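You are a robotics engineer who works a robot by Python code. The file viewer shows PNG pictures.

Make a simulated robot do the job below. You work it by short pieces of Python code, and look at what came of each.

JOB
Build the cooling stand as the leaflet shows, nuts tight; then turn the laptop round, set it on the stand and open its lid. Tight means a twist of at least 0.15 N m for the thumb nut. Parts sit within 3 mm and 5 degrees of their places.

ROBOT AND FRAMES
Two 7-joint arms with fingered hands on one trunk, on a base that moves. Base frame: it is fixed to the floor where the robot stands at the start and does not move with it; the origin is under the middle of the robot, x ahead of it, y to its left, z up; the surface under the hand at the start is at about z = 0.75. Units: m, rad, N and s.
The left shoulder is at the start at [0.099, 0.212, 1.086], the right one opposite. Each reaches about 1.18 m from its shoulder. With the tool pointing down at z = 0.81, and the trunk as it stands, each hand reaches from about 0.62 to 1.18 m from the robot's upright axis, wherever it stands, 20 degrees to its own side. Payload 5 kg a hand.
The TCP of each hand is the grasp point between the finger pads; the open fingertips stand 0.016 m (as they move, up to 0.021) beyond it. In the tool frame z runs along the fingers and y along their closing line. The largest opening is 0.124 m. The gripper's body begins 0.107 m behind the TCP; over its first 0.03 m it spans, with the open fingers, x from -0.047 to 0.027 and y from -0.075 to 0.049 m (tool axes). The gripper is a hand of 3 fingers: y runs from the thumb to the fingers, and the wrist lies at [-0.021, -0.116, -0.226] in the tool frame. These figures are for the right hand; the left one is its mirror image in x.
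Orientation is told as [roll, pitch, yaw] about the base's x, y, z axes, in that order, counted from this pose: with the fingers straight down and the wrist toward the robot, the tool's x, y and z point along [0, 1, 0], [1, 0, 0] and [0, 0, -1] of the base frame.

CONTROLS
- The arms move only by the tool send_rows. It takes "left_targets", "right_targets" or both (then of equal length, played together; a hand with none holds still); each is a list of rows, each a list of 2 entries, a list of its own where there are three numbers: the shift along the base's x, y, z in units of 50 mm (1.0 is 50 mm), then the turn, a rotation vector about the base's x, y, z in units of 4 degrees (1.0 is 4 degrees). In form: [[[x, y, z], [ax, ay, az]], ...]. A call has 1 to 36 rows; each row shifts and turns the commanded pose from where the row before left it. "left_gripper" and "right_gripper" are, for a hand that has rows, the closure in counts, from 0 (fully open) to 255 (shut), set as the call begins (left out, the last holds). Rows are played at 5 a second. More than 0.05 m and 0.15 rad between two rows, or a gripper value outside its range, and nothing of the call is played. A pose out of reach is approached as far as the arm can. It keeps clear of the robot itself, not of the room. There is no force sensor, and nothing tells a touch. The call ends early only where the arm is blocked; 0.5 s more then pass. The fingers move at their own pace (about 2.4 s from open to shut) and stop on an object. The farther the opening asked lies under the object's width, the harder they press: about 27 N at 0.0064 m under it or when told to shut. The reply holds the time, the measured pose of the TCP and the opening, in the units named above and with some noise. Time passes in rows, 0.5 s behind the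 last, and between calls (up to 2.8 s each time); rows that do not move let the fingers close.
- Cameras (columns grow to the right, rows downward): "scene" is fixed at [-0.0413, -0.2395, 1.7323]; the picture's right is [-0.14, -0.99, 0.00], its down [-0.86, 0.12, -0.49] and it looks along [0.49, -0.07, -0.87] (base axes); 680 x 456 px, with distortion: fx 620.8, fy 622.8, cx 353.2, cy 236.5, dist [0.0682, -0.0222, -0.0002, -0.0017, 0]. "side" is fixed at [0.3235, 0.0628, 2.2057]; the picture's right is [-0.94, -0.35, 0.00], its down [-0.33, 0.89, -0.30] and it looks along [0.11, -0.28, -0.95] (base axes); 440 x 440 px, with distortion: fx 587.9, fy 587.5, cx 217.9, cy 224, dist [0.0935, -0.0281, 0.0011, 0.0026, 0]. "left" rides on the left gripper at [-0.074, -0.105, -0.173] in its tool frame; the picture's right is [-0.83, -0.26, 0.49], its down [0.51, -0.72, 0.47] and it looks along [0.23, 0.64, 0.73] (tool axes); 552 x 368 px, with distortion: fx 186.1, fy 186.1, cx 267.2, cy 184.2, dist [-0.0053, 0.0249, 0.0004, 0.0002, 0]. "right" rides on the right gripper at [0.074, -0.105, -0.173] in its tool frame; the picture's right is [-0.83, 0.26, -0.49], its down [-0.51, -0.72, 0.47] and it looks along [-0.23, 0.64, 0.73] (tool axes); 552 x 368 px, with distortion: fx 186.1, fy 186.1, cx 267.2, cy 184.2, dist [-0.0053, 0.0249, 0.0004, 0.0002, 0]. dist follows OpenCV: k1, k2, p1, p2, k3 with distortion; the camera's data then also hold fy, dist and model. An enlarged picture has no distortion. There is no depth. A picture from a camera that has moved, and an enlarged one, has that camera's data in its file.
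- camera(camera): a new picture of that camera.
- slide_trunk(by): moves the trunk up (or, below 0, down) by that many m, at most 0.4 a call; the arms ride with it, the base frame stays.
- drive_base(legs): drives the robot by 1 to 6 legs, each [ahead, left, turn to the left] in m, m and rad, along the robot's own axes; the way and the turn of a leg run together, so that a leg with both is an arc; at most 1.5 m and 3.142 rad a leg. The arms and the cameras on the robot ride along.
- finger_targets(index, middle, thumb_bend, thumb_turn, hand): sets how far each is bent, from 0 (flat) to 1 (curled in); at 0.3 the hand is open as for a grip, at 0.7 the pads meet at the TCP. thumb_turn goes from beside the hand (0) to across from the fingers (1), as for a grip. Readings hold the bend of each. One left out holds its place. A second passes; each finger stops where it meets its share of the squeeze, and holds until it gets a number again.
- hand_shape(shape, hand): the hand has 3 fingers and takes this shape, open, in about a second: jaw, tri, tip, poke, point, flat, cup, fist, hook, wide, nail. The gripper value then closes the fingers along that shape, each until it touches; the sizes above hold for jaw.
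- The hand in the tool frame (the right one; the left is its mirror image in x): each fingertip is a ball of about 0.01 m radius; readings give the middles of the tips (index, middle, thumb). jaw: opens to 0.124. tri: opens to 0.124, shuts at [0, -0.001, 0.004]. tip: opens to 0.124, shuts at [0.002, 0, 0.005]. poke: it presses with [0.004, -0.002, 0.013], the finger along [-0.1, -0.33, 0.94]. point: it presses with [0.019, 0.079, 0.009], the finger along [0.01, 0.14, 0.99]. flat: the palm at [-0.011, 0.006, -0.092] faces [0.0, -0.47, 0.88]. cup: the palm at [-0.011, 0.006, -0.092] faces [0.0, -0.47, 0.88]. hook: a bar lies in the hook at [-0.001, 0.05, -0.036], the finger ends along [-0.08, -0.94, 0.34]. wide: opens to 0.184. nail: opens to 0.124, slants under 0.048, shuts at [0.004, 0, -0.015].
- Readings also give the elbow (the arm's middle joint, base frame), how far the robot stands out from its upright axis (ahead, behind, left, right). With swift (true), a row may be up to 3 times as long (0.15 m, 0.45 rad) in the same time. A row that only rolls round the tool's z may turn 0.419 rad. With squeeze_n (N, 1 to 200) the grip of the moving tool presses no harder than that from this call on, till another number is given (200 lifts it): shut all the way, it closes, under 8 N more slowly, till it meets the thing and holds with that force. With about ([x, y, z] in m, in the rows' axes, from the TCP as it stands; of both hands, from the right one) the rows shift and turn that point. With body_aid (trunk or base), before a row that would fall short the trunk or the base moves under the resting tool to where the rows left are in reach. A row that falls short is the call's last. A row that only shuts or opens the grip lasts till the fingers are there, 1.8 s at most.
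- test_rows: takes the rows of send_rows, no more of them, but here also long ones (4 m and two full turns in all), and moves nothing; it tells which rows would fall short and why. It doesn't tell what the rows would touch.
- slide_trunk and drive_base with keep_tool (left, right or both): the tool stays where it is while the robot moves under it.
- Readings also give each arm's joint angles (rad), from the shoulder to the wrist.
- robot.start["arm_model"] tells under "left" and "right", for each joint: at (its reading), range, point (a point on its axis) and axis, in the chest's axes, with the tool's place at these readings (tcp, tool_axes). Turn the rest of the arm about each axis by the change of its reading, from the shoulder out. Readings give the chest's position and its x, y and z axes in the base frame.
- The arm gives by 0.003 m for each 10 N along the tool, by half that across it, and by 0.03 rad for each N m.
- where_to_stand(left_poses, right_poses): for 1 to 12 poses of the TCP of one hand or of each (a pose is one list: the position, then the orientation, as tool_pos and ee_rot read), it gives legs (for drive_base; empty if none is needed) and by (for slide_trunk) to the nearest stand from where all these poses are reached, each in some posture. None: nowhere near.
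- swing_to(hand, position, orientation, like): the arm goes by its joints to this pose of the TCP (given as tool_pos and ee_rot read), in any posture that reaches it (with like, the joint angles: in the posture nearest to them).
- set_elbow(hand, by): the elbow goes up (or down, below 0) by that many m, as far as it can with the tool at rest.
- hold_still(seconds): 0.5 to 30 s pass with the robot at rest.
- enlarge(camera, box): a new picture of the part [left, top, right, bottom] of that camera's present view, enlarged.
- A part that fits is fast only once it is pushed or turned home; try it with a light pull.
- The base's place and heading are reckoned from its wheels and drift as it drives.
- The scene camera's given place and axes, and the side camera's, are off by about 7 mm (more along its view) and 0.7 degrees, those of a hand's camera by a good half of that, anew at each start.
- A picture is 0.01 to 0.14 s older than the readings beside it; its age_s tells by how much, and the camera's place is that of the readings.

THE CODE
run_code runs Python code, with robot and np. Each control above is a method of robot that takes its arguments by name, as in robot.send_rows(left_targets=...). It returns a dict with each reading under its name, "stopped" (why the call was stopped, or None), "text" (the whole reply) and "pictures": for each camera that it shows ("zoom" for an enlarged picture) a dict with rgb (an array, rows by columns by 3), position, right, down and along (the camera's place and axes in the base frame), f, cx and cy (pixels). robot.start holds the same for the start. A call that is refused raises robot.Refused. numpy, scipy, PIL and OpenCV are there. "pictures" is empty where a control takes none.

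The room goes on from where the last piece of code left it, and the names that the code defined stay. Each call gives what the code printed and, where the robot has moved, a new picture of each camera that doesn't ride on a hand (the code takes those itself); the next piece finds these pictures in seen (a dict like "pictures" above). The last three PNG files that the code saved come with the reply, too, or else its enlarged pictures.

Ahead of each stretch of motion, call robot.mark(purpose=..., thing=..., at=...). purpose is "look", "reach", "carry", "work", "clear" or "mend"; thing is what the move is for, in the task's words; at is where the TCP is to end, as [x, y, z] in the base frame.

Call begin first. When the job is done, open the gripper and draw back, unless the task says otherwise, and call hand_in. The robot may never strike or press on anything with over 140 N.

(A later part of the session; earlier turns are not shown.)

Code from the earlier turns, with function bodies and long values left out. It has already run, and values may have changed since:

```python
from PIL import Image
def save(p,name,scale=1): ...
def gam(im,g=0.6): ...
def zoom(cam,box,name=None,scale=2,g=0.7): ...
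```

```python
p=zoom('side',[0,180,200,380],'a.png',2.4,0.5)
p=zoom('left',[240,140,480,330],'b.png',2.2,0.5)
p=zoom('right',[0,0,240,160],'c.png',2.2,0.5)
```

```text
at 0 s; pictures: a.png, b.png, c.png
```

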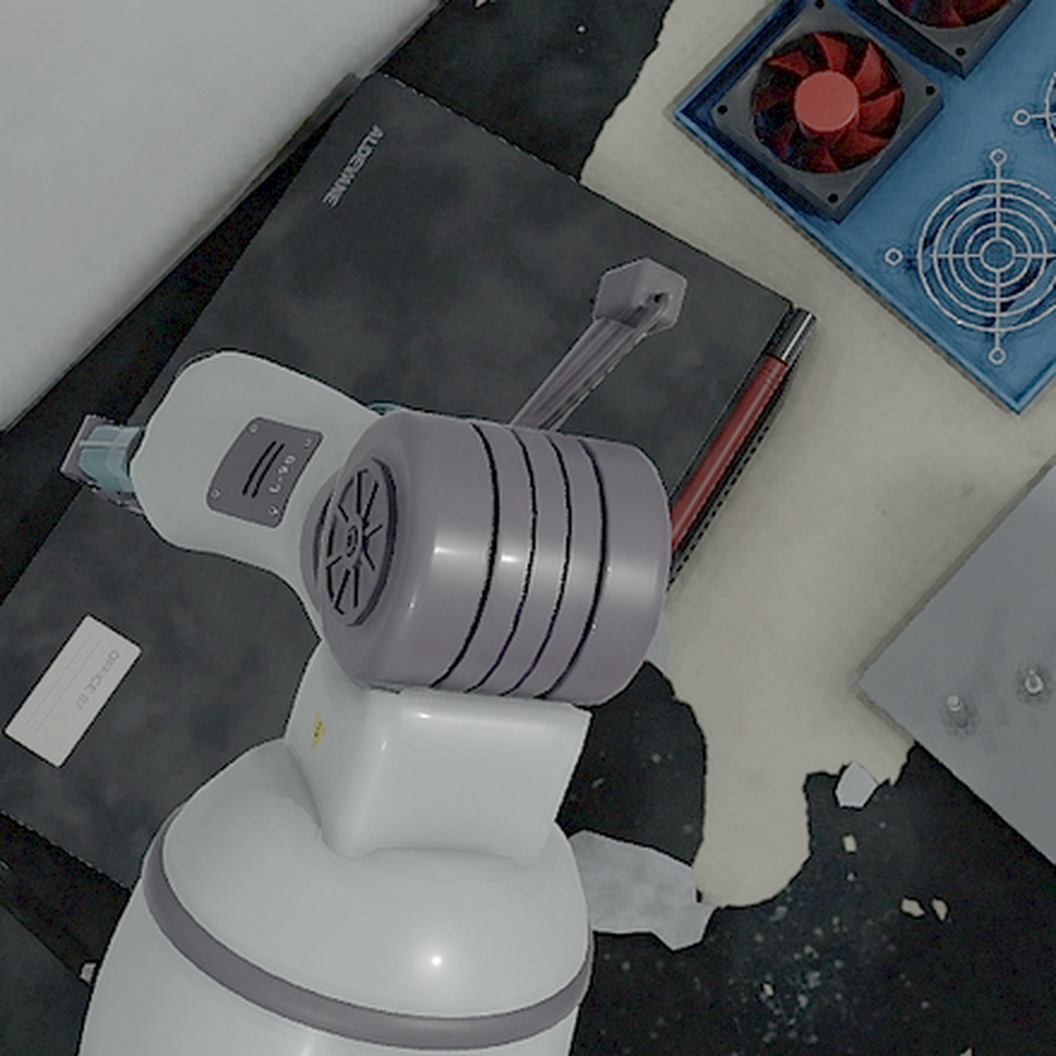

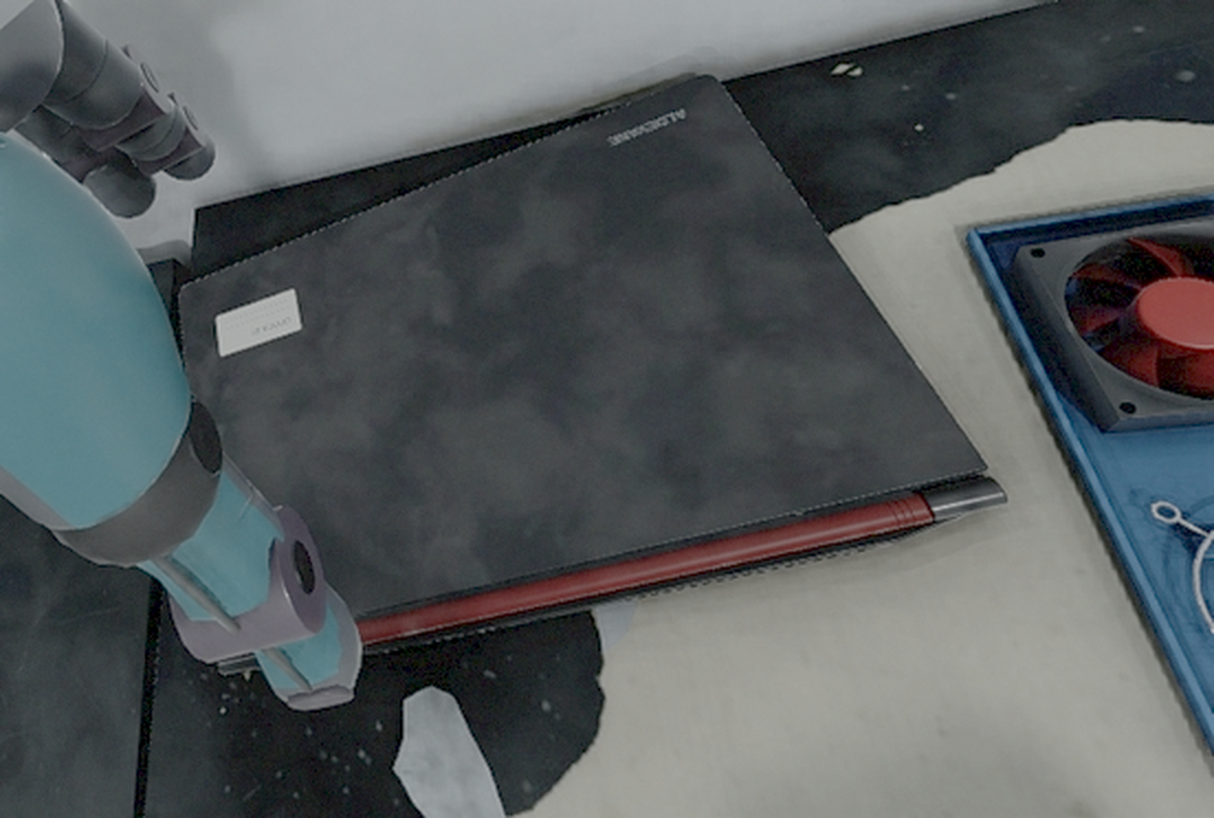

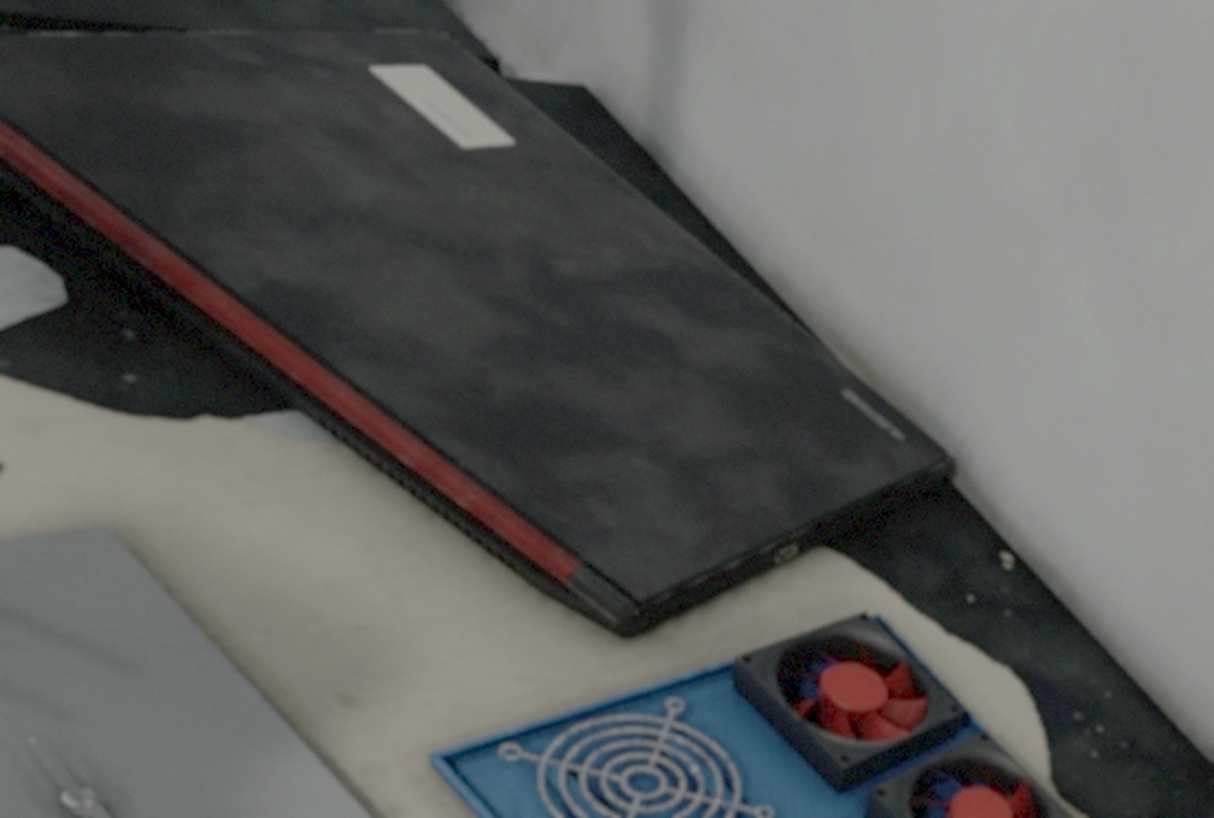

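```python
from scipy.spatial.transform import Rotation as Rot
from scipy.optimize import least_squares
import cv2
np.set_printoptions(precision=4,suppress=True,linewidth=160)
def camR(p): return np.array([p['right'],p['down'],p['along']],float).T  # cols
def nrm(p,u,v):
    # pixel -> normalised undistorted
    if 'dist' in p and p.get('dist') is not None:
        K=np.array([[p['f'],0,p['cx']],[0,p.get('fy',p['f']),p['cy']],[0,0,1]])
        return cv2.undistortPoints(np.array([[[u,v]]],float),K,np.array(p['dist'],float))[0,0]
    return np.array([(u-p['cx'])/p['f'],(v-p['cy'])/p['f']])
def ray(p,u,v):
    n=nrm(p,u,v); d=camR(p)@np.array([n[0],n[1],1]); return np.array(p['position'],float),d/np.linalg.norm(d)
def tri(rays):
    A=np.zeros((3,3));b=np.zeros(3)
    for o,d in rays:
        M=np.eye(3)-np.outer(d,d);A+=M;b+=M@o
    X=np.linalg.solve(A,b)
    return X,[np.linalg.norm(np.cross(X-o,d)) for o,d in rays]
def onz(r,z):
    o,d=r; return o+d*(z-o[2])/d[2]
Z={}
Z['sc_plate']=(zoom('scene',[190,220,410,380]),1.6)
Z['sc_fan']=(zoom('scene',[315,130,465,265]),1.8)
Z['sc_tray']=(zoom('scene',[405,195,585,420]),2)
Z['sc_lap']=(zoom('scene',[105,55,345,215]),1.8)
Z['si_plate']=(zoom('side',[158,222,302,366]),2.4)
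Z['si_fan']=(zoom('side',[120,140,250,270]),2.4)
Z['si_tray']=(zoom('side',[205,105,375,275]),2.4)
Z['si_lap']=(zoom('side',[0,180,200,380]),2.4)
for k,(p,s) in Z.items(): print(k,p['f'],p['cx'],p['cy'],p['rgb'].shape)
def zr(k,u,v):
    p,s=Z[k]; return ray(p,(u+.5)/s-.5,(v+.5)/s-.5)
pairs={
'plate_BL':(('sc_plate',276,71),('si_plate',38,642)),
'plate_BR':(('sc_plate',962,208),('si_plate',578,47)),
'plate_FL':(('sc_plate',106,531),('si_plate',481,1039)),
'postBL_top':(('sc_plate',260,110),('si_plate',171,662)),
'postBR_top':(('sc_plate',893,240),('si_plate',656,126)),
'postFL_top':(('sc_plate',170,350),('si_plate',403,871)),
'postFR_top':(('sc_plate',834,493),('si_plate',886,319)),
'pinB1':(('sc_plate',354,227),('si_plate',281,640)),
'pinB2':(('sc_plate',535,265),('si_plate',423,483)),
'pinB3':(('sc_plate',607,280),('si_plate',478,421)),
'pinB4':(('sc_plate',791,319),('si_plate',616,268)),
'pinF1':(('sc_plate',297,396),('si_plate',441,782)),
'pinF4':(('sc_plate',747,492),('si_plate',774,403)),
'pinB1tip':(('sc_plate',343,187),('si_plate',279,622)),
'pinB4tip':(('sc_plate',792,281),('si_plate',620,245)),
'f1a':(('sc_fan',407,81),('si_fan',143,492)),
'f1b':(('sc_fan',628,115),('si_fan',291,330)),
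'f1c':(('sc_fan',591,296),('si_fan',460,463)),
'f1d':(('sc_fan',364,260),('si_fan',312,628)),
'f2a':(('sc_fan',700,122),('si_fan',335,276)),
'f2b':(('sc_fan',925,152),('si_fan',474,116)),
'f2c':(('sc_fan',903,336),('si_fan',646,240)),
'f2d':(('sc_fan',672,304),('si_fan',506,403)),
'g1a':(('sc_fan',339,387),('si_fan',405,717)),
'g1b':(('sc_fan',563,441),('si_fan',565,565)),
'g1c':(('sc_fan',502,634),('si_fan',724,714)),
'g1d':(('sc_fan',272,578),('si_fan',563,869)),
'g2a':(('sc_fan',638,441),('si_fan',601,504)),
'g2b':(('sc_fan',869,480),('si_fan',743,343)),
'g2c':(('sc_fan',838,679),('si_fan',914,476)),
'g2d':(('sc_fan',600,638),('si_fan',772,638)),
'sp1':(('sc_tray',788,123),('si_tray',329,220)),
'sp2':(('sc_tray',917,147),('si_tray',412,132)),
'sp3':(('sc_tray',776,232),('si_tray',429,300)),
'sp4':(('sc_tray',907,258),('si_tray',512,210)),
'n1':(('sc_tray',766,355),('si_tray',505,378)),
'n2':(('sc_tray',874,372),('si_tray',568,301)),
'n3':(('sc_tray',710,584),('si_tray',686,555)),
'n4':(('sc_tray',831,637),('si_tray',781,489)),
'c1':(('sc_tray',674,105),('si_tray',225,298)),
'c2':(('sc_tray',756,443),('si_tray',586,438)),
'c3':(('sc_tray',914,514),('si_tray',714,355)),
'c4':(('sc_tray',784,761),('si_tray',869,591)),
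'r1hB':(('sc_tray',520,249),('si_tray',295,518)),
'r1hF':(('sc_tray',485,456),('si_tray',478,667)),
'r2hB':(('sc_tray',626,269),('si_tray',365,441)),
'r2hF':(('sc_tray',596,478),('si_tray',548,588)),
'r1pB':(('sc_tray',536,155),('si_tray',213,447)),
'r1pF':(('sc_tray',468,550),('si_tray',563,732)),
'lap_farR':(('sc_lap',1126,138),('si_lap',378,72)),
'lap_nearR':(('sc_lap',1101,625),('si_lap',792,302)),
}
P0={}
for k,v in pairs.items():
    X,e=tri([zr(*a) for a in v]); P0[k]=X; print(k,X,np.round(e[0]*2000,1))
```

```text
sc_plate 1777.9 491.0 47.1 (455, 680, 3)
sc_fan 2105.5 215.3 359.1 (455, 680, 3)
sc_tray 1266.6 52.5 84.3 (455, 680, 3)
sc_lap 1779.5 702.9 515.8 (455, 680, 3)
si_plate 1799.3 183.2 6.9 (440, 440, 3)
si_fan 1991.5 331.2 284.2 (440, 440, 3)
si_tray 1524.8 34.7 307.7 (440, 440, 3)
si_lap 1299.9 478.3 97.2 (440, 440, 3)
plate_BL [ 0.5348 -0.1148  0.7592] 8.9
plate_BR [ 0.4346 -0.3719  0.7665] 6.4
plate_FL [ 0.3506 -0.0446  0.7616] 9.3
postBL_top [ 0.4834 -0.1161  0.8197] 8.0
postBR_top [ 0.3965 -0.3373  0.8253] 6.2
postFL_top [ 0.3905 -0.0802  0.8215] 8.8
postFR_top [ 0.3041 -0.3018  0.8269] 7.4
pinB1 [ 0.4575 -0.1422  0.7683] 7.6
pinB2 [ 0.4315 -0.2084  0.7694] 7.6
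pinB3 [ 0.4214 -0.2346  0.7701] 7.3
pinB4 [ 0.3953 -0.3005  0.7718] 6.7
pinF1 [ 0.3911 -0.1168  0.7682] 8.0
pinF4 [ 0.3295 -0.275   0.7729] 7.4
pinB1tip [ 0.457  -0.1426  0.802 ] 7.4
pinB4tip [ 0.3952 -0.3006  0.8042] 7.2
f1a [ 0.6979 -0.3481  0.7785] 5.2
f1b [ 0.6745 -0.4151  0.7792] 4.6
f1c [ 0.6068 -0.3917  0.7807] 5.1
f1d [ 0.6305 -0.3248  0.7795] 5.8
f2a [ 0.6681 -0.4369  0.7801] 4.4
f2b [ 0.6468 -0.5045  0.7802] 4.1
f2c [ 0.5785 -0.4828  0.782 ] 4.2
f2d [ 0.6006 -0.4157  0.7806] 4.9
g1a [ 0.5951 -0.312   0.7644] 6.2
g1b [ 0.566  -0.3766  0.7649] 5.8
g1c [ 0.5009 -0.3475  0.7667] 6.2
g1d [ 0.5304 -0.2831  0.7647] 6.3
g2a [ 0.5624 -0.3992  0.7658] 5.2
g2b [ 0.5391 -0.4661  0.7662] 4.0
g2c [ 0.4716 -0.4423  0.7685] 5.1
g2d [ 0.4953 -0.3759  0.7673] 5.6
sp1 [ 0.4619 -0.6023  0.8058] 3.2
sp2 [ 0.4424 -0.6527  0.8067] 3.1
sp3 [ 0.4107 -0.5822  0.8071] 4.0
sp4 [ 0.3912 -0.6325  0.8079] 3.0
n1 [ 0.371  -0.5748  0.7735] 4.0
n2 [ 0.357  -0.6173  0.7742] 3.3
n3 [ 0.2752 -0.5247  0.7761] 4.7
n4 [ 0.2469 -0.5657  0.7778] 4.2
c1 [ 0.4944 -0.567   0.7753] 3.4
c2 [ 0.3304 -0.558   0.7799] 3.9
c3 [ 0.2914 -0.6124  0.7805] 3.6
c4 [ 0.1999 -0.5323  0.7842] 3.8
r1hB [ 0.4332 -0.4834  0.7755] 4.5
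r1hF [ 0.3408 -0.4474  0.7776] 5.2
r2hB [ 0.417  -0.5256  0.7768] 4.1
r2hF [ 0.3245 -0.4896  0.7792] 4.9
r1pB [ 0.4757 -0.4997  0.7792] 4.0
r1pF [ 0.2994 -0.4306  0.7846] 5.3
lap_farR [ 0.8645 -0.3087  0.775 ] 6.5
lap_nearR [ 0.6303 -0.2714  0.7753] 7.0
at 0 s; pictures: 025_zoom.png, 026_zoom.png, 027_zoom.png
```

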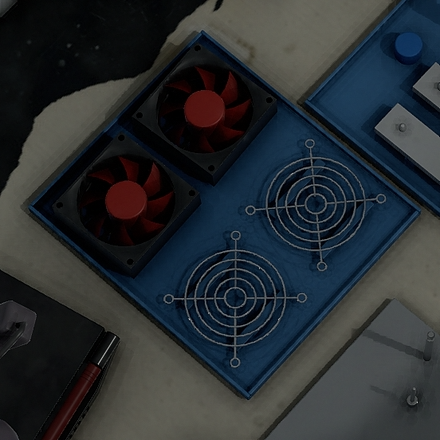

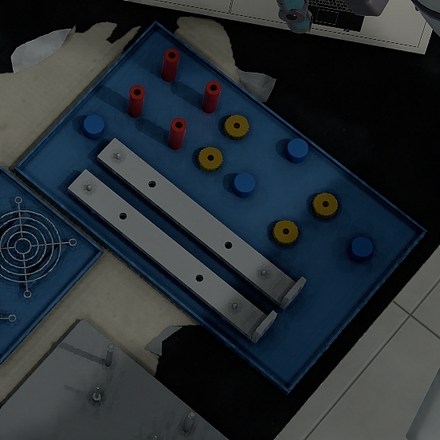

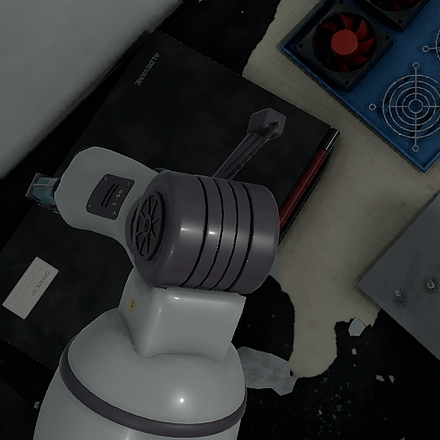

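```python
S=robot.start
R0=np.array([[0,1,0],[1,0,0],[0,0,-1]],float).T
def rpy2R(e): return Rot.from_euler('xyz',e).as_matrix()@R0
def R2rpy(R): return Rot.from_matrix(R@R0.T).as_euler('xyz')
AM=S['arm_model']
def fk(side,q,full=False):
    m=AM[side]; R=np.eye(3); t=np.zeros(3); pts=[];axs=[]
    for i in range(7):
        a=np.array(m['axis'][i]);a=a/np.linalg.norm(a);p=np.array(m['point'][i])
        pts.append(R@p+t);axs.append(R@a)
        Ri=Rot.from_rotvec(a*(q[i]-m['at'][i])).as_matrix()
        t=R@(p-Ri@p)+t; R=R@Ri
    T=R@np.array(m['tcp'])+t; Rt=R@np.array(m['tool_axes']).T
    if full: return T,Rt,np.array(pts),np.array(axs)
    return T,Rt
Cp=np.array(S['chest position']);CR=np.array(S['chest axes']).T
for s in('left','right'):
    T,Rt,pts,axs=fk(s,S[s+'_joint angles'],True); print(Cp+CR@T,R2rpy(CR@Rt)); print((CR@pts.T).T+Cp)
si=S['pictures']['side'];sc=S['pictures']['scene']
for n,uv in dict(leafBL=(219,98),leafBR=(371,124),tabfront1=(234,366),tabfront2=(400,186),wall1=(0,262),wall2=(190,62)).items():
    print(n,onz(ray(si,*uv),0.755))
for n,uv in dict(leafBL=(547,165),tabfarleft=(157,58),nb_far=(142,70),tableft=(105,155),wall=(545,120)).items():
    print(n,onz(ray(sc,*uv),0.755))
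ri=S['pictures']['right']
print('leaf TR', tri([ray(si,405,15),ray(ri,470,420)]))
th=np.arctan2(*(P0['pinB1']-P0['pinF1'])[[1,0]]);print(np.degrees(th), np.degrees(np.arctan2(*(P0['pinB1']-P0['pinB4'])[[1,0]]))-90)
def pose(p,yaw): return list(map(float,p))+[0,0,float(yaw)]
y=np.radians(-21.5)
print(robot.where_to_stand(right_poses=[pose(P0[k],y) for k in ['f1a','f2b','postBL_top','postFL_top','postFR_top','c4','sp2']])['text'])
```

```text
[ 0.6902 -0.0649  1.0701] [ 0.0024 -0.0003  0.0004]
[[ 0.0983  0.1275  1.0871]
 [ 0.0983  0.2113  1.0871]
 [ 0.2336  0.2582  1.0775]
 [ 0.5607  0.3388  1.0733]
 [ 0.5892  0.2165  1.1474]
 [ 0.5743 -0.0441  1.2957]
 [ 0.6074 -0.044   1.2517]]
[ 0.4082 -0.6007  1.0492] [ 0.0016 -0.0001 -0.0005]
[[ 0.0983 -0.1284  1.0871]
 [ 0.0983 -0.2121  1.0871]
 [ 0.0722 -0.3407  1.0289]
 [ 0.0316 -0.6562  0.9181]
 [ 0.1194 -0.6694  1.0337]
 [ 0.2924 -0.6224  1.2747]
 [ 0.3256 -0.6223  1.2308]]
leafBL [ 0.6088 -0.7088  0.755 ]
leafBR [ 0.1952 -0.7766  0.755 ]
tabfront1 [ 0.323  -0.0454  0.755 ]
tabfront2 [ 0.0746 -0.6298  0.755 ]
wall1 [ 0.9612 -0.0804  0.755 ]
wall2 [ 0.7249 -0.7861  0.755 ]
leafBL [ 0.6134 -0.7093  0.755 ]
tabfarleft [1.0003 0.0351 0.755 ]
nb_far [0.9696 0.0657 0.755 ]
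tableft [0.7553 0.1313 0.755 ]
wall [ 0.7213 -0.7373  0.755 ]
leaf TR (array([ 0.2752, -0.8649,  1.0673]), [np.float64(0.04621283926119626), np.float64(0.046212839261196334)])
-20.903828598810087 -21.42463346066502
legs: [[-0.15, 0.0, 0.0]]
by: 0.2
at 0 s; pictures: scene, side
```

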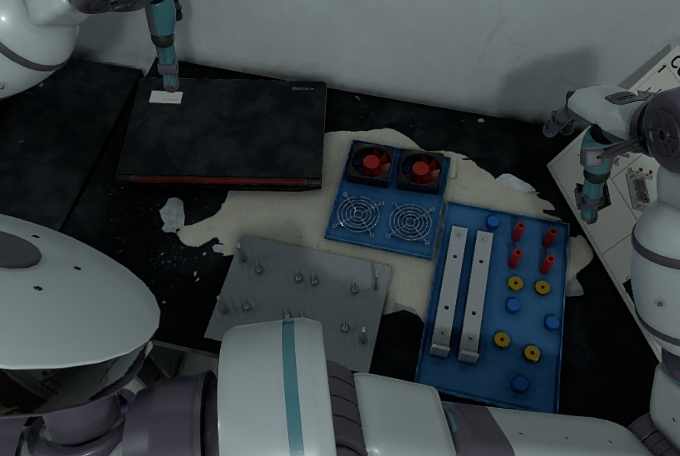

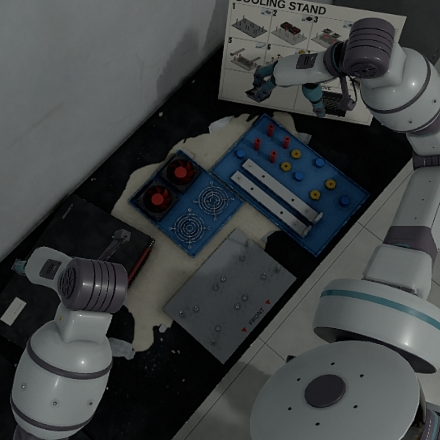

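```python
import time, pickle
from scipy.ndimage import map_coordinates, gaussian_filter
SZ={'scene':(680,456),'side':(440,440),'left':(552,368),'right':(552,368)}
INTR={c:S['pictures'][c] for c in SZ}
# camera corrections: fixed cams hold (pos,R) in the work frame; hand cams hold (pos,R) in the tool frame
CAM={c:(np.array(INTR[c]['position'],float),Rot.from_matrix(camR(INTR[c])).as_matrix()) for c in('scene','side')}
CAM0=dict(CAM)
HC={'left':(np.zeros(3),np.zeros(3)),'right':(np.zeros(3),np.zeros(3))} # correction in camera's own frame (dt,drot)
def campose(cam,p=None):
    if cam in CAM: return CAM[cam]
    o=np.array(p['position'],float);R=Rot.from_matrix(camR(p)).as_matrix()
    dt,dr=HC[cam]; return o+R@dt,R@Rot.from_rotvec(dr).as_matrix()
def proj_n(pose,X):
    o,R=pose; c=(np.asarray(X,float)-o)@R; return c[...,:2]/c[...,2:3]
def n2raw(cam,n):
    I=INTR[cam];k1,k2,p1,p2,k3=I['dist'];x,y=n[...,0],n[...,1];r2=x*x+y*y;d=1+k1*r2+k2*r2*r2
    return np.stack([I['f']*(x*d+2*p1*x*y+p2*(r2+2*x*x))+I['cx'],I['fy']*(y*d+p1*(r2+2*y*y)+2*p2*x*y)+I['cy']],-1)
HP={}
def handpose(cam,n=1):
    ps=[robot.camera(camera=cam)['pictures'][cam] for i in range(n)]
    o=np.mean([p['position'] for p in ps],0);R=Rot.from_matrix([camR(p) for p in ps]).mean().as_matrix()
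    HP[cam]=dict(position=o,right=R[:,0],down=R[:,1],along=R[:,2]); return ps[-1]
def shot(cam,X,k=6):
    # zoom picture centred on world point X
    pose=campose(cam,HP.get(cam)); W,H=SZ[cam]
    u,v=n2raw(cam,proj_n(pose,X)); w,h=W/k,H/k
    l=min(max(u-w/2,0),W-w);t=min(max(v-h/2,0),H-h)
    p=dict(robot.enlarge(camera=cam,box=[float(l),float(t),float(l+w),float(t+h)])['pictures']['zoom'])
    p['cam']=cam;p['hp']=dict(HP[cam]) if cam in HP else None
    return p
def ppose(p): return campose(p['cam'],p['hp'])
def pproj(p,X):
    n=proj_n(ppose(p),X); return n*p['f']+np.array([p['cx'],p['cy']])
def pray(p,u,v):
    o,R=ppose(p);d=R@np.array([(u-p['cx'])/p['f'],(v-p['cy'])/p['f'],1]);return o,d/np.linalg.norm(d)
def sample(p,X,img=None):
    uv=pproj(p,X); im=p['rgb'] if img is None else img
    return cv2.remap(np.asarray(im,np.float32),uv[...,0].astype(np.float32),uv[...,1].astype(np.float32),cv2.INTER_CUBIC,borderMode=cv2.BORDER_CONSTANT)
def ortho(p,X,half,res,yaw=0):
    n=int(round(half/res));g=np.arange(-n,n+1)*res
    a=np.array([np.cos(yaw),np.sin(yaw),0]);b=np.array([-np.sin(yaw),np.cos(yaw),0])
    G=np.asarray(X)[None,None]-g[:,None,None]*a-g[None,:,None]*b   # up = ahead, left = left
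    return sample(p,G),G
t0=time.time();p=shot('scene',P0['pinB2']);print(time.time()-t0,p['f'],p['rgb'].shape)
t0=time.time();handpose('right',5);print(time.time()-t0)
ps=[robot.camera(camera='right') for i in range(8)]
print(ps[0].keys()); print(np.std([q['pictures']['right']['position'] for q in ps],0),np.std([q['pictures']['right']['along'] for q in ps],0))
print(ps[0]['text'])
Image.fromarray(gam(p['rgb'],.7)).resize((1360,910),Image.LANCZOS).save('a.png')
p=shot('scene',P0['postBR_top']);Image.fromarray(gam(p['rgb'],.7)).resize((1360,910),Image.LANCZOS).save('b.png')
p=shot('right',P0['postFR_top']+[.04,0,-.03]);Image.fromarray(gam(p['rgb'],.7)).resize((1104,736),Image.LANCZOS).save('c.png')
```

```text
1.482558250427246 3737.6 (455, 680, 3)
4.1944005489349365
dict_keys(['stopped', 'text', 'taken', 'pictures'])
[0. 0. 0.] [0. 0. 0.]
taken
at 0 s; pictures: a.png, b.png, c.png
```

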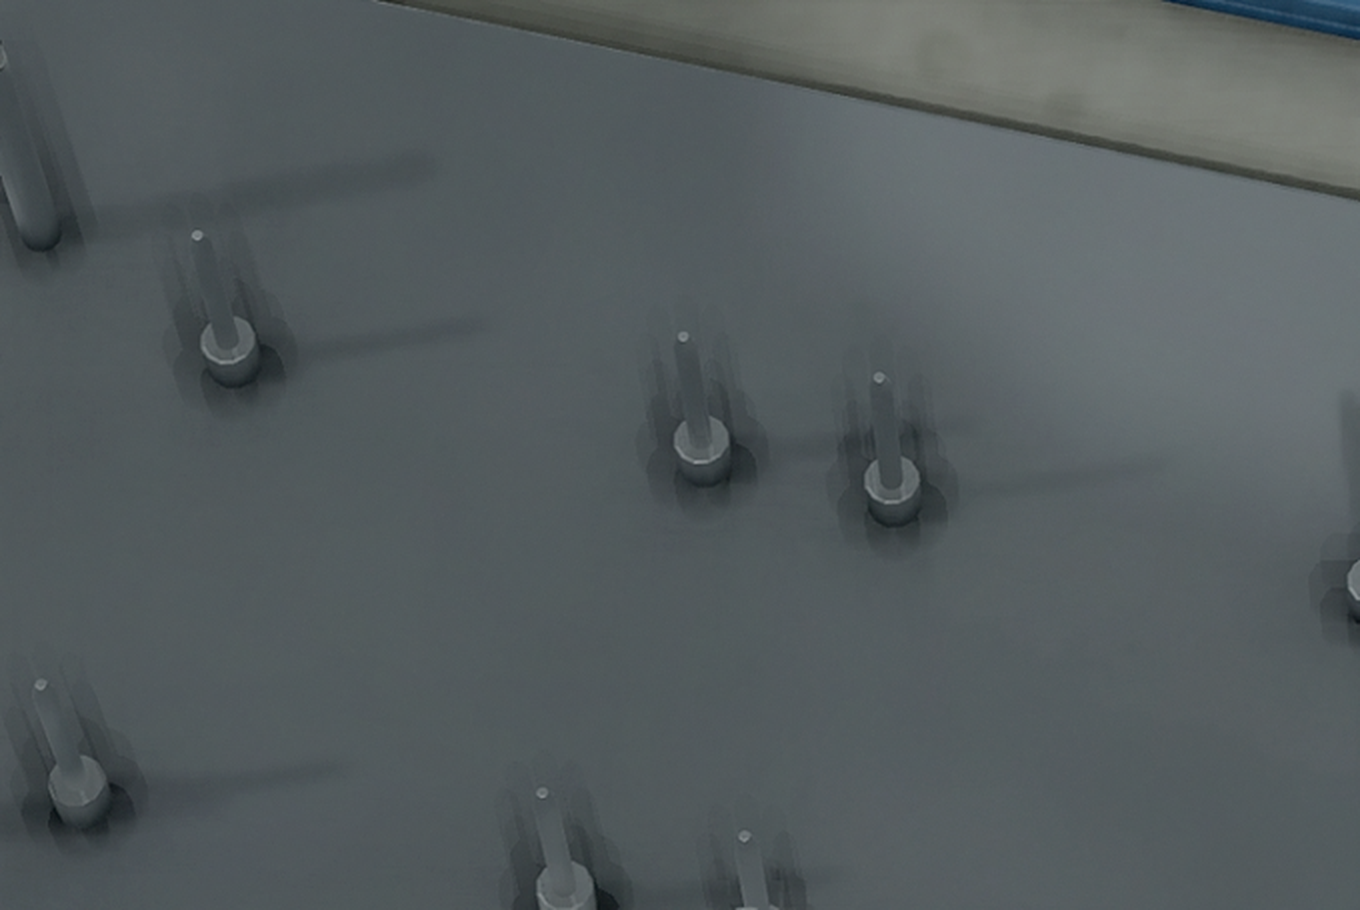

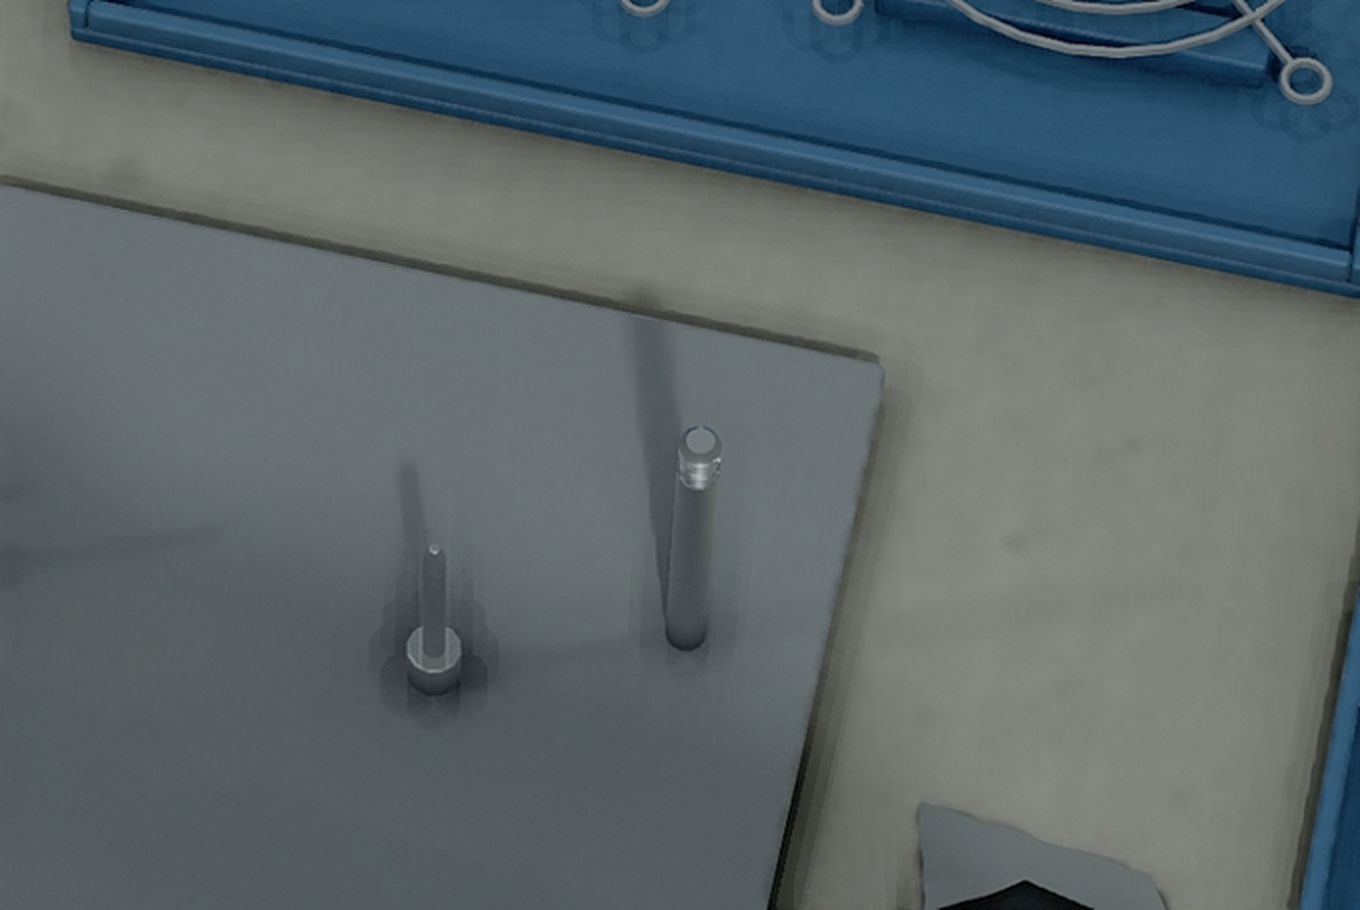

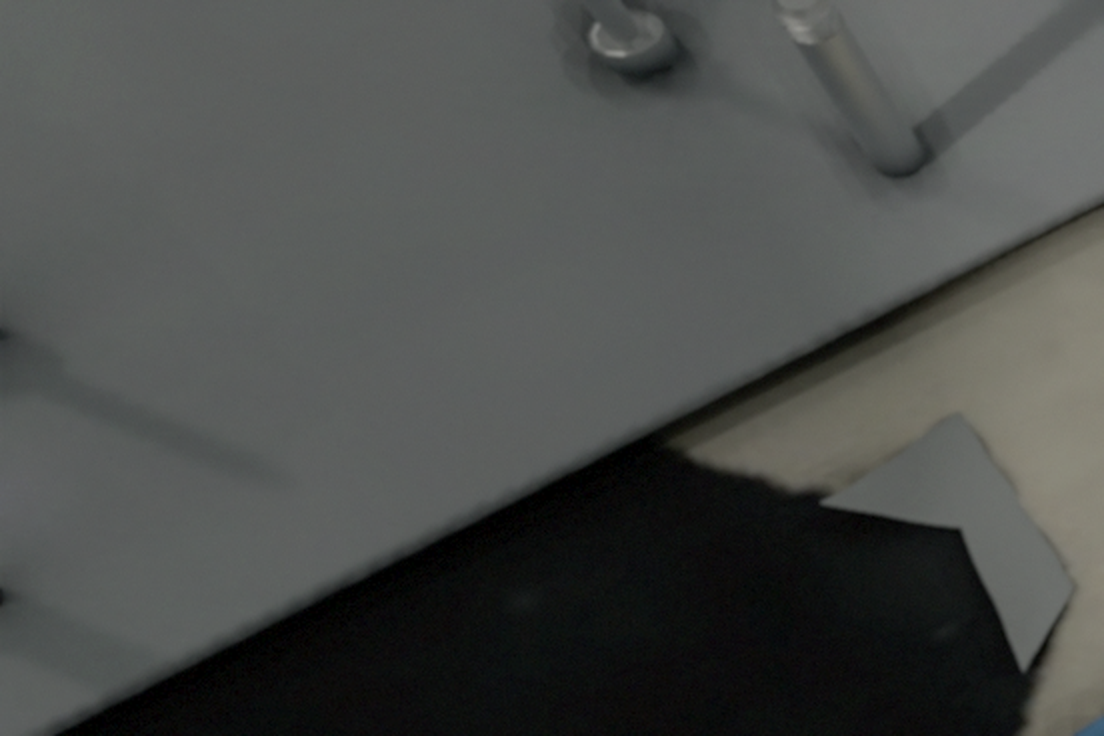

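```python
from scipy.optimize import minimize
from scipy.signal import fftconvolve
from PIL import ImageDraw
def symfit(p,X,r0,r1,search=0.003,res=0.0001,sig=1.5,arc=None):
    half=r1+search+0.0012
    im,G=ortho(p,X,half,res)
    im=np.sqrt(np.clip(im,1,None))
    n=im.shape[0]//2
    ims=[gaussian_filter(im[...,c],sig) for c in range(3)]
    gy=[np.gradient(a,axis=0) for a in ims];gx=[np.gradient(a,axis=1) for a in ims]
    ang=np.linspace(0,2*np.pi,72,endpoint=False)
    if arc is not None: ang=np.linspace(arc[0],arc[1],60)
    rs=np.arange(r0/res,r1/res+.1,1.0)
    dx=rs[:,None]*np.cos(ang);dy=rs[:,None]*np.sin(ang)
    GX=np.stack(gx,-1).astype(np.float32);GY=np.stack(gy,-1).astype(np.float32)
    sc_=np.percentile(np.hypot(GX,GY),90)+1e-6
    def prof(c):
        mx=(c[0]+dx).astype(np.float32);my=(c[1]+dy).astype(np.float32)
        g=cv2.remap(GX,mx,my,cv2.INTER_CUBIC)*np.cos(ang)[None,:,None]+cv2.remap(GY,mx,my,cv2.INTER_CUBIC)*np.sin(ang)[None,:,None]
        g=np.arcsinh(g/sc_*1.5)
        return g.mean(1)
    def score(c): return -(prof(c)**2).sum()
    st=2.5;k=np.arange(-search/res,search/res+.1,st)
    best=min(((score((n+a,n+b)),n+a,n+b) for a in k for b in k))
    o=minimize(score,best[1:],method='Nelder-Mead',options=dict(xatol=.03,fatol=1e-6,initial_simplex=np.array(best[1:])+np.array([[0,0],[1.5,0],[0,1.5]])))
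    c=o.x;pr=prof(c);rb=rs[np.argmax((pr**2).sum(1))]*res
    W=np.array(X,float)+np.array([-(c[1]-n)*res,-(c[0]-n)*res,0])
    v=im**2;v=(v-v.min())/(np.percentile(v,99.5)-v.min()+1e-6)
    vis=Image.fromarray((np.clip(v,0,1)**.7*255).astype(np.uint8)).resize((130,130),Image.BILINEAR);d=ImageDraw.Draw(vis);s=130/im.shape[0]
    x,y=(c[0]+.5)*s,(c[1]+.5)*s;R=rb/res*s
    d.ellipse([x-R,y-R,x+R,y+R],outline=(0,255,0));d.point([x,y],fill=(255,255,0))
    return dict(W=W,n=proj_n(ppose(p),W),r=rb,score=-o.fun,vis=vis,cam=p['cam'],hp=p['hp'])
def montage(items,name,cols=10):
    rows=(len(items)+cols-1)//cols
    M=Image.new('RGB',(cols*132,rows*132))
    for i,(t,v) in enumerate(items):
        v=v.copy();ImageDraw.Draw(v).text((2,1),t,fill=(255,255,0));M.paste(v,(i%cols*132,i//cols*132))
    M.save(name)
def frad(k):
    if k.startswith('tip'): return (0.0004,0.0011)
    if k.startswith('post'): return (0.0015,0.0024)
    if k.startswith('pin'): return (0.0033,0.0046)
    if k[0]=='f': return (0.0017,0.0029)
    if k[0]=='g': return (0.0018,0.0046)
    if k.startswith('sp'): return (0.0027,0.0042)
    if k[0]=='n': return (0.0024,0.0038)
    if k[0]=='c': return (0.009,0.012)
    if k[0]=='r': return (0.0028,0.0042)
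def inview(p,X,m=25):
    o,R=ppose(p)
    if (np.asarray(X)-o)@R[:,2]<0.02: return False
    u,v=pproj(p,X);H,W=p['rgb'].shape[:2]
    return m<u<W-m and m<v<H-m
def measure(cam,pts,search=0.003,k=6,name=None,shots=None):
    shots=[] if shots is None else shots;out={}
    for key,X in pts.items():
        uv=n2raw(cam,proj_n(campose(cam,HP.get(cam)),X))
        if not(4<uv[0]<SZ[cam][0]-4 and 4<uv[1]<SZ[cam][1]-4): continue
        r0,r1=frad(key)
        p=next((q for q in shots if all(inview(q,X+np.array([a,b,0])*(r1+search),3) for a in(-1,1) for b in(-1,1))),None)
        if p is None: p=shot(cam,X,k);shots.append(p)
        out[key]=symfit(p,X,r0,r1,search,sig=1.5 if cam in CAM else 2.0)
    if name: montage([(k_+' %.1f'%(v['r']*1000),v['vis']) for k_,v in out.items()],name)
    return out
# first: relative adjustment from the clicked points
OB0=[]
for k,v in pairs.items():
    for (z,u,w) in v:
        p,s=Z[z];OB0.append((k,'scene' if z.startswith('sc') else 'side',nrm(p,(u+.5)/s-.5,(w+.5)/s-.5)))
keys=list(pairs)
groups=[['plate_BL','plate_BR','plate_FL'],[k for k in keys if k.startswith('post')],['pinB1','pinB2','pinB3','pinB4','pinF1','pinF4'],[k for k in keys if k[0]=='f'],[k for k in keys if k[0]=='g'],['sp1','sp2','sp3','sp4'],['n1','n2','n3','n4'],['c1','c2','c3','c4'],['r1hB','r1hF','r2hB','r2hF']]
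def res0(x):
    cams={c:(CAM0[c][0]+x[i*6:i*6+3],Rot.from_rotvec(x[i*6+3:i*6+6]).as_matrix()@CAM0[c][1]) for i,c in enumerate(('scene','side'))}
    X=dict(zip(keys,x[12:].reshape(-1,3)));r=[]
    for k,c,n in OB0: r+=list((proj_n(cams[c],X[k])-n)/0.0003)
    for g in groups:
        z=np.array([X[k][2] for k in g]);r+=list((z-z.mean())/0.0003)
    r+=list(x[:12]/np.array(([0.006]*3+[0.008]*3)*2))
    return np.array(r)
o=least_squares(res0,np.r_[np.zeros(12),np.concatenate([P0[k] for k in keys])],loss='soft_l1',x_scale=0.001)
x=o.x;print(x[:12],np.std(o.fun))
for i,c in enumerate(('scene','side')): CAM[c]=(CAM0[c][0]+x[i*6:i*6+3],Rot.from_rotvec(x[i*6+3:i*6+6]).as_matrix()@CAM0[c][1])
P=dict(zip(keys,x[12:].reshape(-1,3)))
for k in keys: print(k,P[k])
```

```text
[-0.0045  0.0018  0.0018  0.0003 -0.0034  0.0022  0.0045 -0.0018 -0.0018  0.0004 -0.0032  0.0009] 0.3199623302787103
plate_BL [ 0.5431 -0.1133  0.7511]
plate_BR [ 0.4444 -0.3741  0.7511]
plate_FL [ 0.3574 -0.0426  0.7511]
postBL_top [ 0.4912 -0.1145  0.8113]
postBR_top [ 0.4053 -0.339   0.8113]
postFL_top [ 0.3977 -0.0784  0.8113]
postFR_top [ 0.3118 -0.3034  0.8113]
pinB1 [ 0.4657 -0.1408  0.7576]
pinB2 [ 0.4399 -0.208   0.7576]
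pinB3 [ 0.4299 -0.2345  0.7576]
pinB4 [ 0.404  -0.3016  0.7576]
pinF1 [ 0.3985 -0.1154  0.7575]
pinF4 [ 0.3375 -0.2759  0.7576]
pinB1tip [ 0.4651 -0.1413  0.7921]
pinB4tip [ 0.4039 -0.3017  0.7905]
f1a [ 0.7084 -0.3483  0.77  ]
f1b [ 0.6852 -0.4162  0.77  ]
f1c [ 0.6174 -0.3929  0.77  ]
f1d [ 0.6407 -0.3251  0.77  ]
f2a [ 0.6792 -0.4385  0.77  ]
f2b [ 0.6577 -0.5068  0.7699]
f2c [ 0.5894 -0.4855  0.77  ]
f2d [ 0.6111 -0.4172  0.77  ]
g1a [ 0.6053 -0.3123  0.7539]
g1b [ 0.5762 -0.3779  0.7538]
g1c [ 0.5108 -0.3488  0.7538]
g1d [ 0.5399 -0.2833  0.7538]
g2a [ 0.5729 -0.4009  0.7538]
g2b [ 0.5494 -0.4686  0.7538]
g2c [ 0.4818 -0.4453  0.7538]
g2d [ 0.5054 -0.3777  0.7539]
sp1 [ 0.4726 -0.6084  0.7898]
sp2 [ 0.4532 -0.6602  0.7898]
sp3 [ 0.421  -0.5887  0.7898]
sp4 [ 0.4014 -0.6401  0.7897]
n1 [ 0.3809 -0.5816  0.7545]
n2 [ 0.3668 -0.625   0.7545]
n3 [ 0.2837 -0.5315  0.7545]
n4 [ 0.2551 -0.574   0.7545]
c1 [ 0.5055 -0.5721  0.7596]
c2 [ 0.3398 -0.5649  0.7596]
c3 [ 0.3001 -0.6208  0.7596]
c4 [ 0.207  -0.5402  0.7596]
r1hB [ 0.4432 -0.4874  0.7597]
r1hF [ 0.3497 -0.4516  0.7597]
r2hB [ 0.4272 -0.5307  0.7597]
r2hF [ 0.3336 -0.495   0.7597]
r1pB [ 0.4861 -0.5036  0.7643]
r1pF [ 0.3077 -0.4347  0.7657]
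lap_farR [ 0.8747 -0.3079  0.7701]
lap_nearR [ 0.6401 -0.2711  0.7665]
at 0 s; pictures: none, as the robot has not moved
```

```python
F={k:v.copy() for k,v in P.items() if k[0] in 'fgnc' or k.startswith('sp') or (k[0]=='r' and k[2]=='h')}
for k in['BL','BR','FL','FR']: F['post'+k]=P['post%s_top'%k].copy()+[0,0,0.001]
P['pinF2']=P['pinB2']+P['pinF1']-P['pinB1'];P['pinF3']=P['pinB3']+P['pinF1']-P['pinB1']
for a in'BF':
    for i in'1234': F['tip'+a+i]=P['pin'+a+i]*[1,1,0]+[0,0,0.7915]
shots_sc=[];shots_si=[]
t0=time.time()
m_sc=measure('scene',F,0.002,name='a.png',shots=shots_sc)
m_si=measure('side',F,0.002,name='b.png',shots=shots_si)
print(time.time()-t0,len(shots_sc),len(shots_si))
```

```text
53.692601442337036 17 14
at 0 s; pictures: a.png, b.png
```

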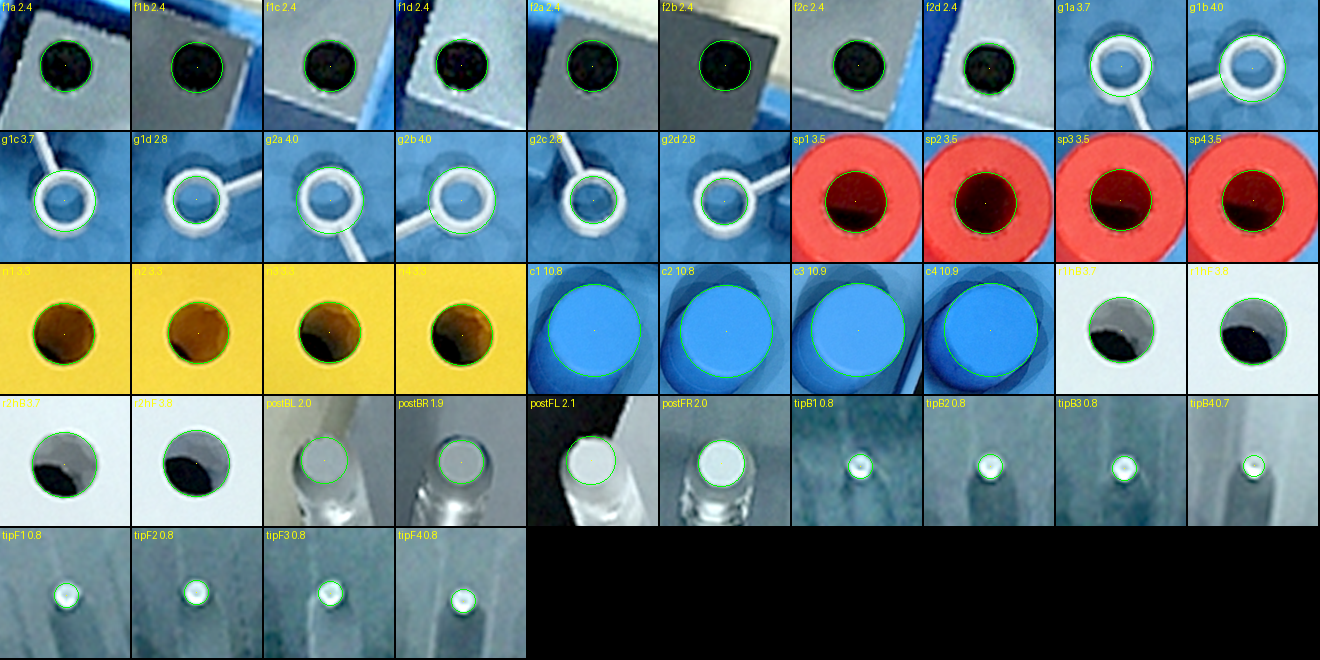

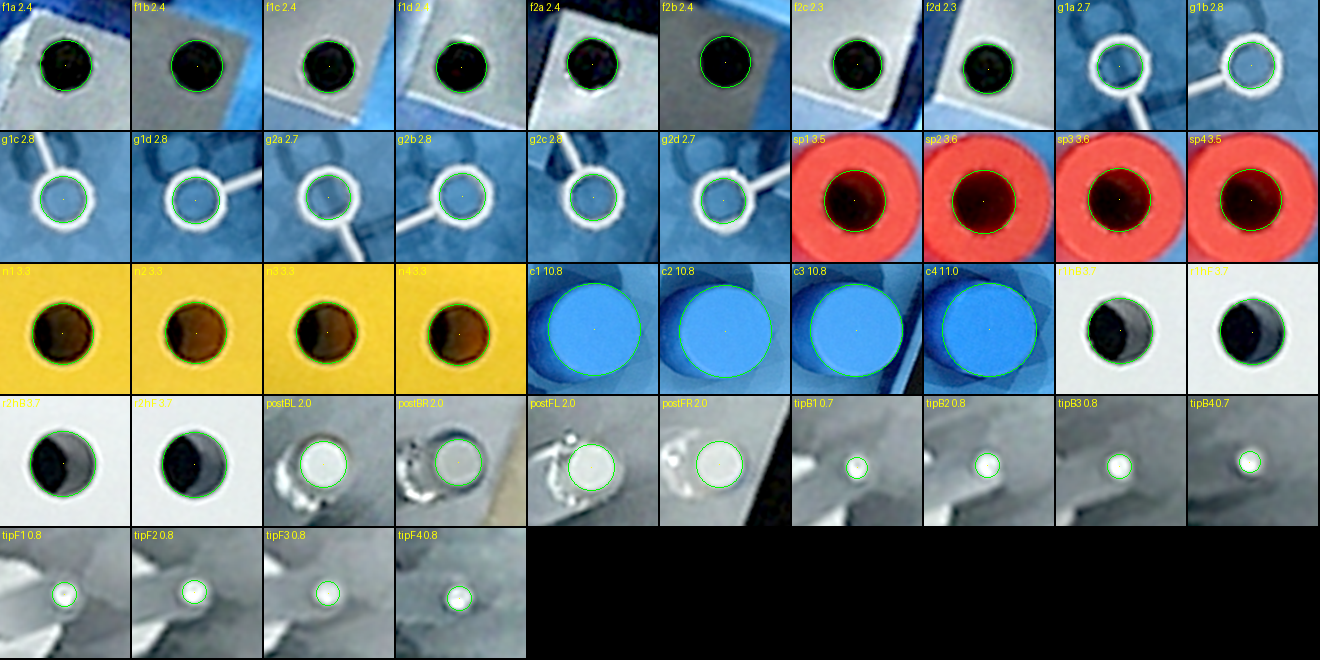

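```python
fk_=list(F)
grp=[[k for k in fk_ if k.startswith(s)] for s in('f','g','sp','n','c','r','post','tip')]
sq=[['f1'+c for c in'abcd'],['f2'+c for c in'abcd'],['g1'+c for c in'abcd'],['g2'+c for c in'abcd'],['tipB1','tipB2','tipF2','tipF1'],['tipB3','tipB4','tipF4','tipF3']]
def res1(x):
    cams={c:(CAM0[c][0]+x[i*6:i*6+3],Rot.from_rotvec(x[i*6+3:i*6+6]).as_matrix()@CAM0[c][1]) for i,c in enumerate(('scene','side'))}
    X=dict(zip(fk_,x[12:].reshape(-1,3)));r=[]
    for c,m in(('scene',m_sc),('side',m_si)):
        for k,v in m.items(): r+=list((proj_n(cams[c],X[k])-v['n'])/0.00006)
    for g in grp:
        z=np.array([X[k][2] for k in g]);r+=list((z-z.mean())/0.0001)
    for s in sq:
        for i in range(4): r.append((np.linalg.norm(X[s[i]]-X[s[i-1]])-0.0715)/0.0001)
    r+=list(x[:12]/np.array(([0.006]*3+[0.008]*3)*2))
    return np.array(r)
o=least_squares(res1,np.r_[x[:12],np.concatenate([F[k] for k in fk_])],loss='soft_l1',x_scale=0.001)
x1=o.x;print(x1[:12],np.std(o.fun),np.abs(o.fun).max())
for i,c in enumerate(('scene','side')): CAM[c]=(CAM0[c][0]+x1[i*6:i*6+3],Rot.from_rotvec(x1[i*6+3:i*6+6]).as_matrix()@CAM0[c][1])
F=dict(zip(fk_,x1[12:].reshape(-1,3)))
pc=np.mean([F[k] for k in F if k.startswith('tip')],0)
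d=F['tipB1']+F['tipF1']-F['tipB4']-F['tipF4'];yaw=np.arctan2(d[1],d[0])-np.pi/2
Rz=lambda a:Rot.from_rotvec([0,0,a]).as_matrix()
print(pc,np.degrees(yaw))
for k in F: print(k,(Rz(-yaw)@(F[k]-pc*[1,1,0]))*1000)
```

```text
[-0.006   0.002   0.0018 -0.0028 -0.006   0.0028  0.006  -0.002  -0.0018 -0.0019 -0.0021  0.0009] 0.3516707800196115 1.9111094642557576
[ 0.4009 -0.2113  0.795 ] -20.882827201752654
f1a [335.6041 -21.0084 775.4341]
f1b [338.0971 -92.4504 775.4253]
f1c [266.6367 -94.9507 775.4095]
f1d [264.1225 -23.5    775.416 ]
f2a [ 340.5222 -115.2338  775.4265]
f2b [ 345.0915 -186.5859  775.4183]
f2c [ 273.7142 -191.1644  775.4056]
f2d [ 269.1516 -119.8136  775.4052]
g1a [226.8519 -24.1329 758.6245]
g1b [223.0386 -95.5394 758.5242]
g1c [151.6434 -91.8337 758.5358]
g1d [155.3605 -20.427  758.5368]
g2a [ 228.2942 -118.324   758.5238]
g2b [ 230.6329 -189.7861  758.5238]
g2c [ 159.2111 -192.0773  758.5597]
g2d [ 156.8292 -120.6565  758.5745]
sp1 [ 208.1622 -347.0067  795.1879]
sp2 [ 208.2365 -401.9817  795.184 ]
sp3 [ 153.1356 -346.9968  795.1767]
sp4 [ 153.1351 -401.949   795.1785]
n1 [ 113.0839 -354.6891  760.1384]
n2 [ 115.606  -400.3942  760.162 ]
n3 [   4.8273 -342.6723  760.1333]
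n4 [  -6.9377 -392.6045  760.1457]
c1 [ 226.1415 -301.9728  765.1521]
c2 [  68.8867 -354.1524  765.202 ]
c3 [  52.0643 -420.0953  765.2024]
c4 [ -63.2427 -378.2875  765.1604]
r1hB [ 138.0223 -244.8336  765.1364]
r1hF [  37.9387 -244.8448  765.103 ]
r2hB [ 138.2873 -290.9131  765.1105]
r2hF [  38.3301 -290.8787  765.1469]
postBL [ 49.9987 120.011  816.2977]
postBR [  50.0999 -119.9769  816.3235]
postFL [-50.0005 120.0108 816.3377]
postFR [ -49.9677 -119.9522  816.322 ]
tipB1 [ 35.7615  85.7744 795.0206]
tipB2 [ 35.7232  14.1996 794.9959]
tipB3 [ 35.7521 -14.2642 794.9806]
tipB4 [ 35.7356 -85.7228 794.9897]
tipF1 [-35.7569  85.7444 794.9549]
tipF2 [-35.7712  14.2373 794.9915]
tipF3 [-35.7132 -14.2444 795.026 ]
tipF4 [-35.7311 -85.7243 795.0035]
at 0 s; pictures: none, as the robot has not moved
```

```python
def show(p,name,s=2,g=.7):
    im=Image.fromarray(gam(p['rgb'],g));im.resize((int(im.width*s),int(im.height*s)),Image.LANCZOS).save(name)
Tr=np.array(S['right_tool_pos']);Rr=rpy2R(S['right_ee_rot'])
p=shot('scene',Tr+Rr@np.array([0,0.07,-0.02]));show(p,'a.png',1.6,.5)
p=shot('scene',Tr+Rr@np.array([0,-0.07,-0.02]));show(p,'b.png',1.6,.5)
handpose('left')
Tl=np.array(S['left_tool_pos']);Rl=rpy2R(S['left_ee_rot'])
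p=shot('left',Tl+Rl@np.array([0,0.07,-0.01]));show(p,'c.png',2,.5)
```

```text
at 0 s; pictures: a.png, b.png, c.png
```

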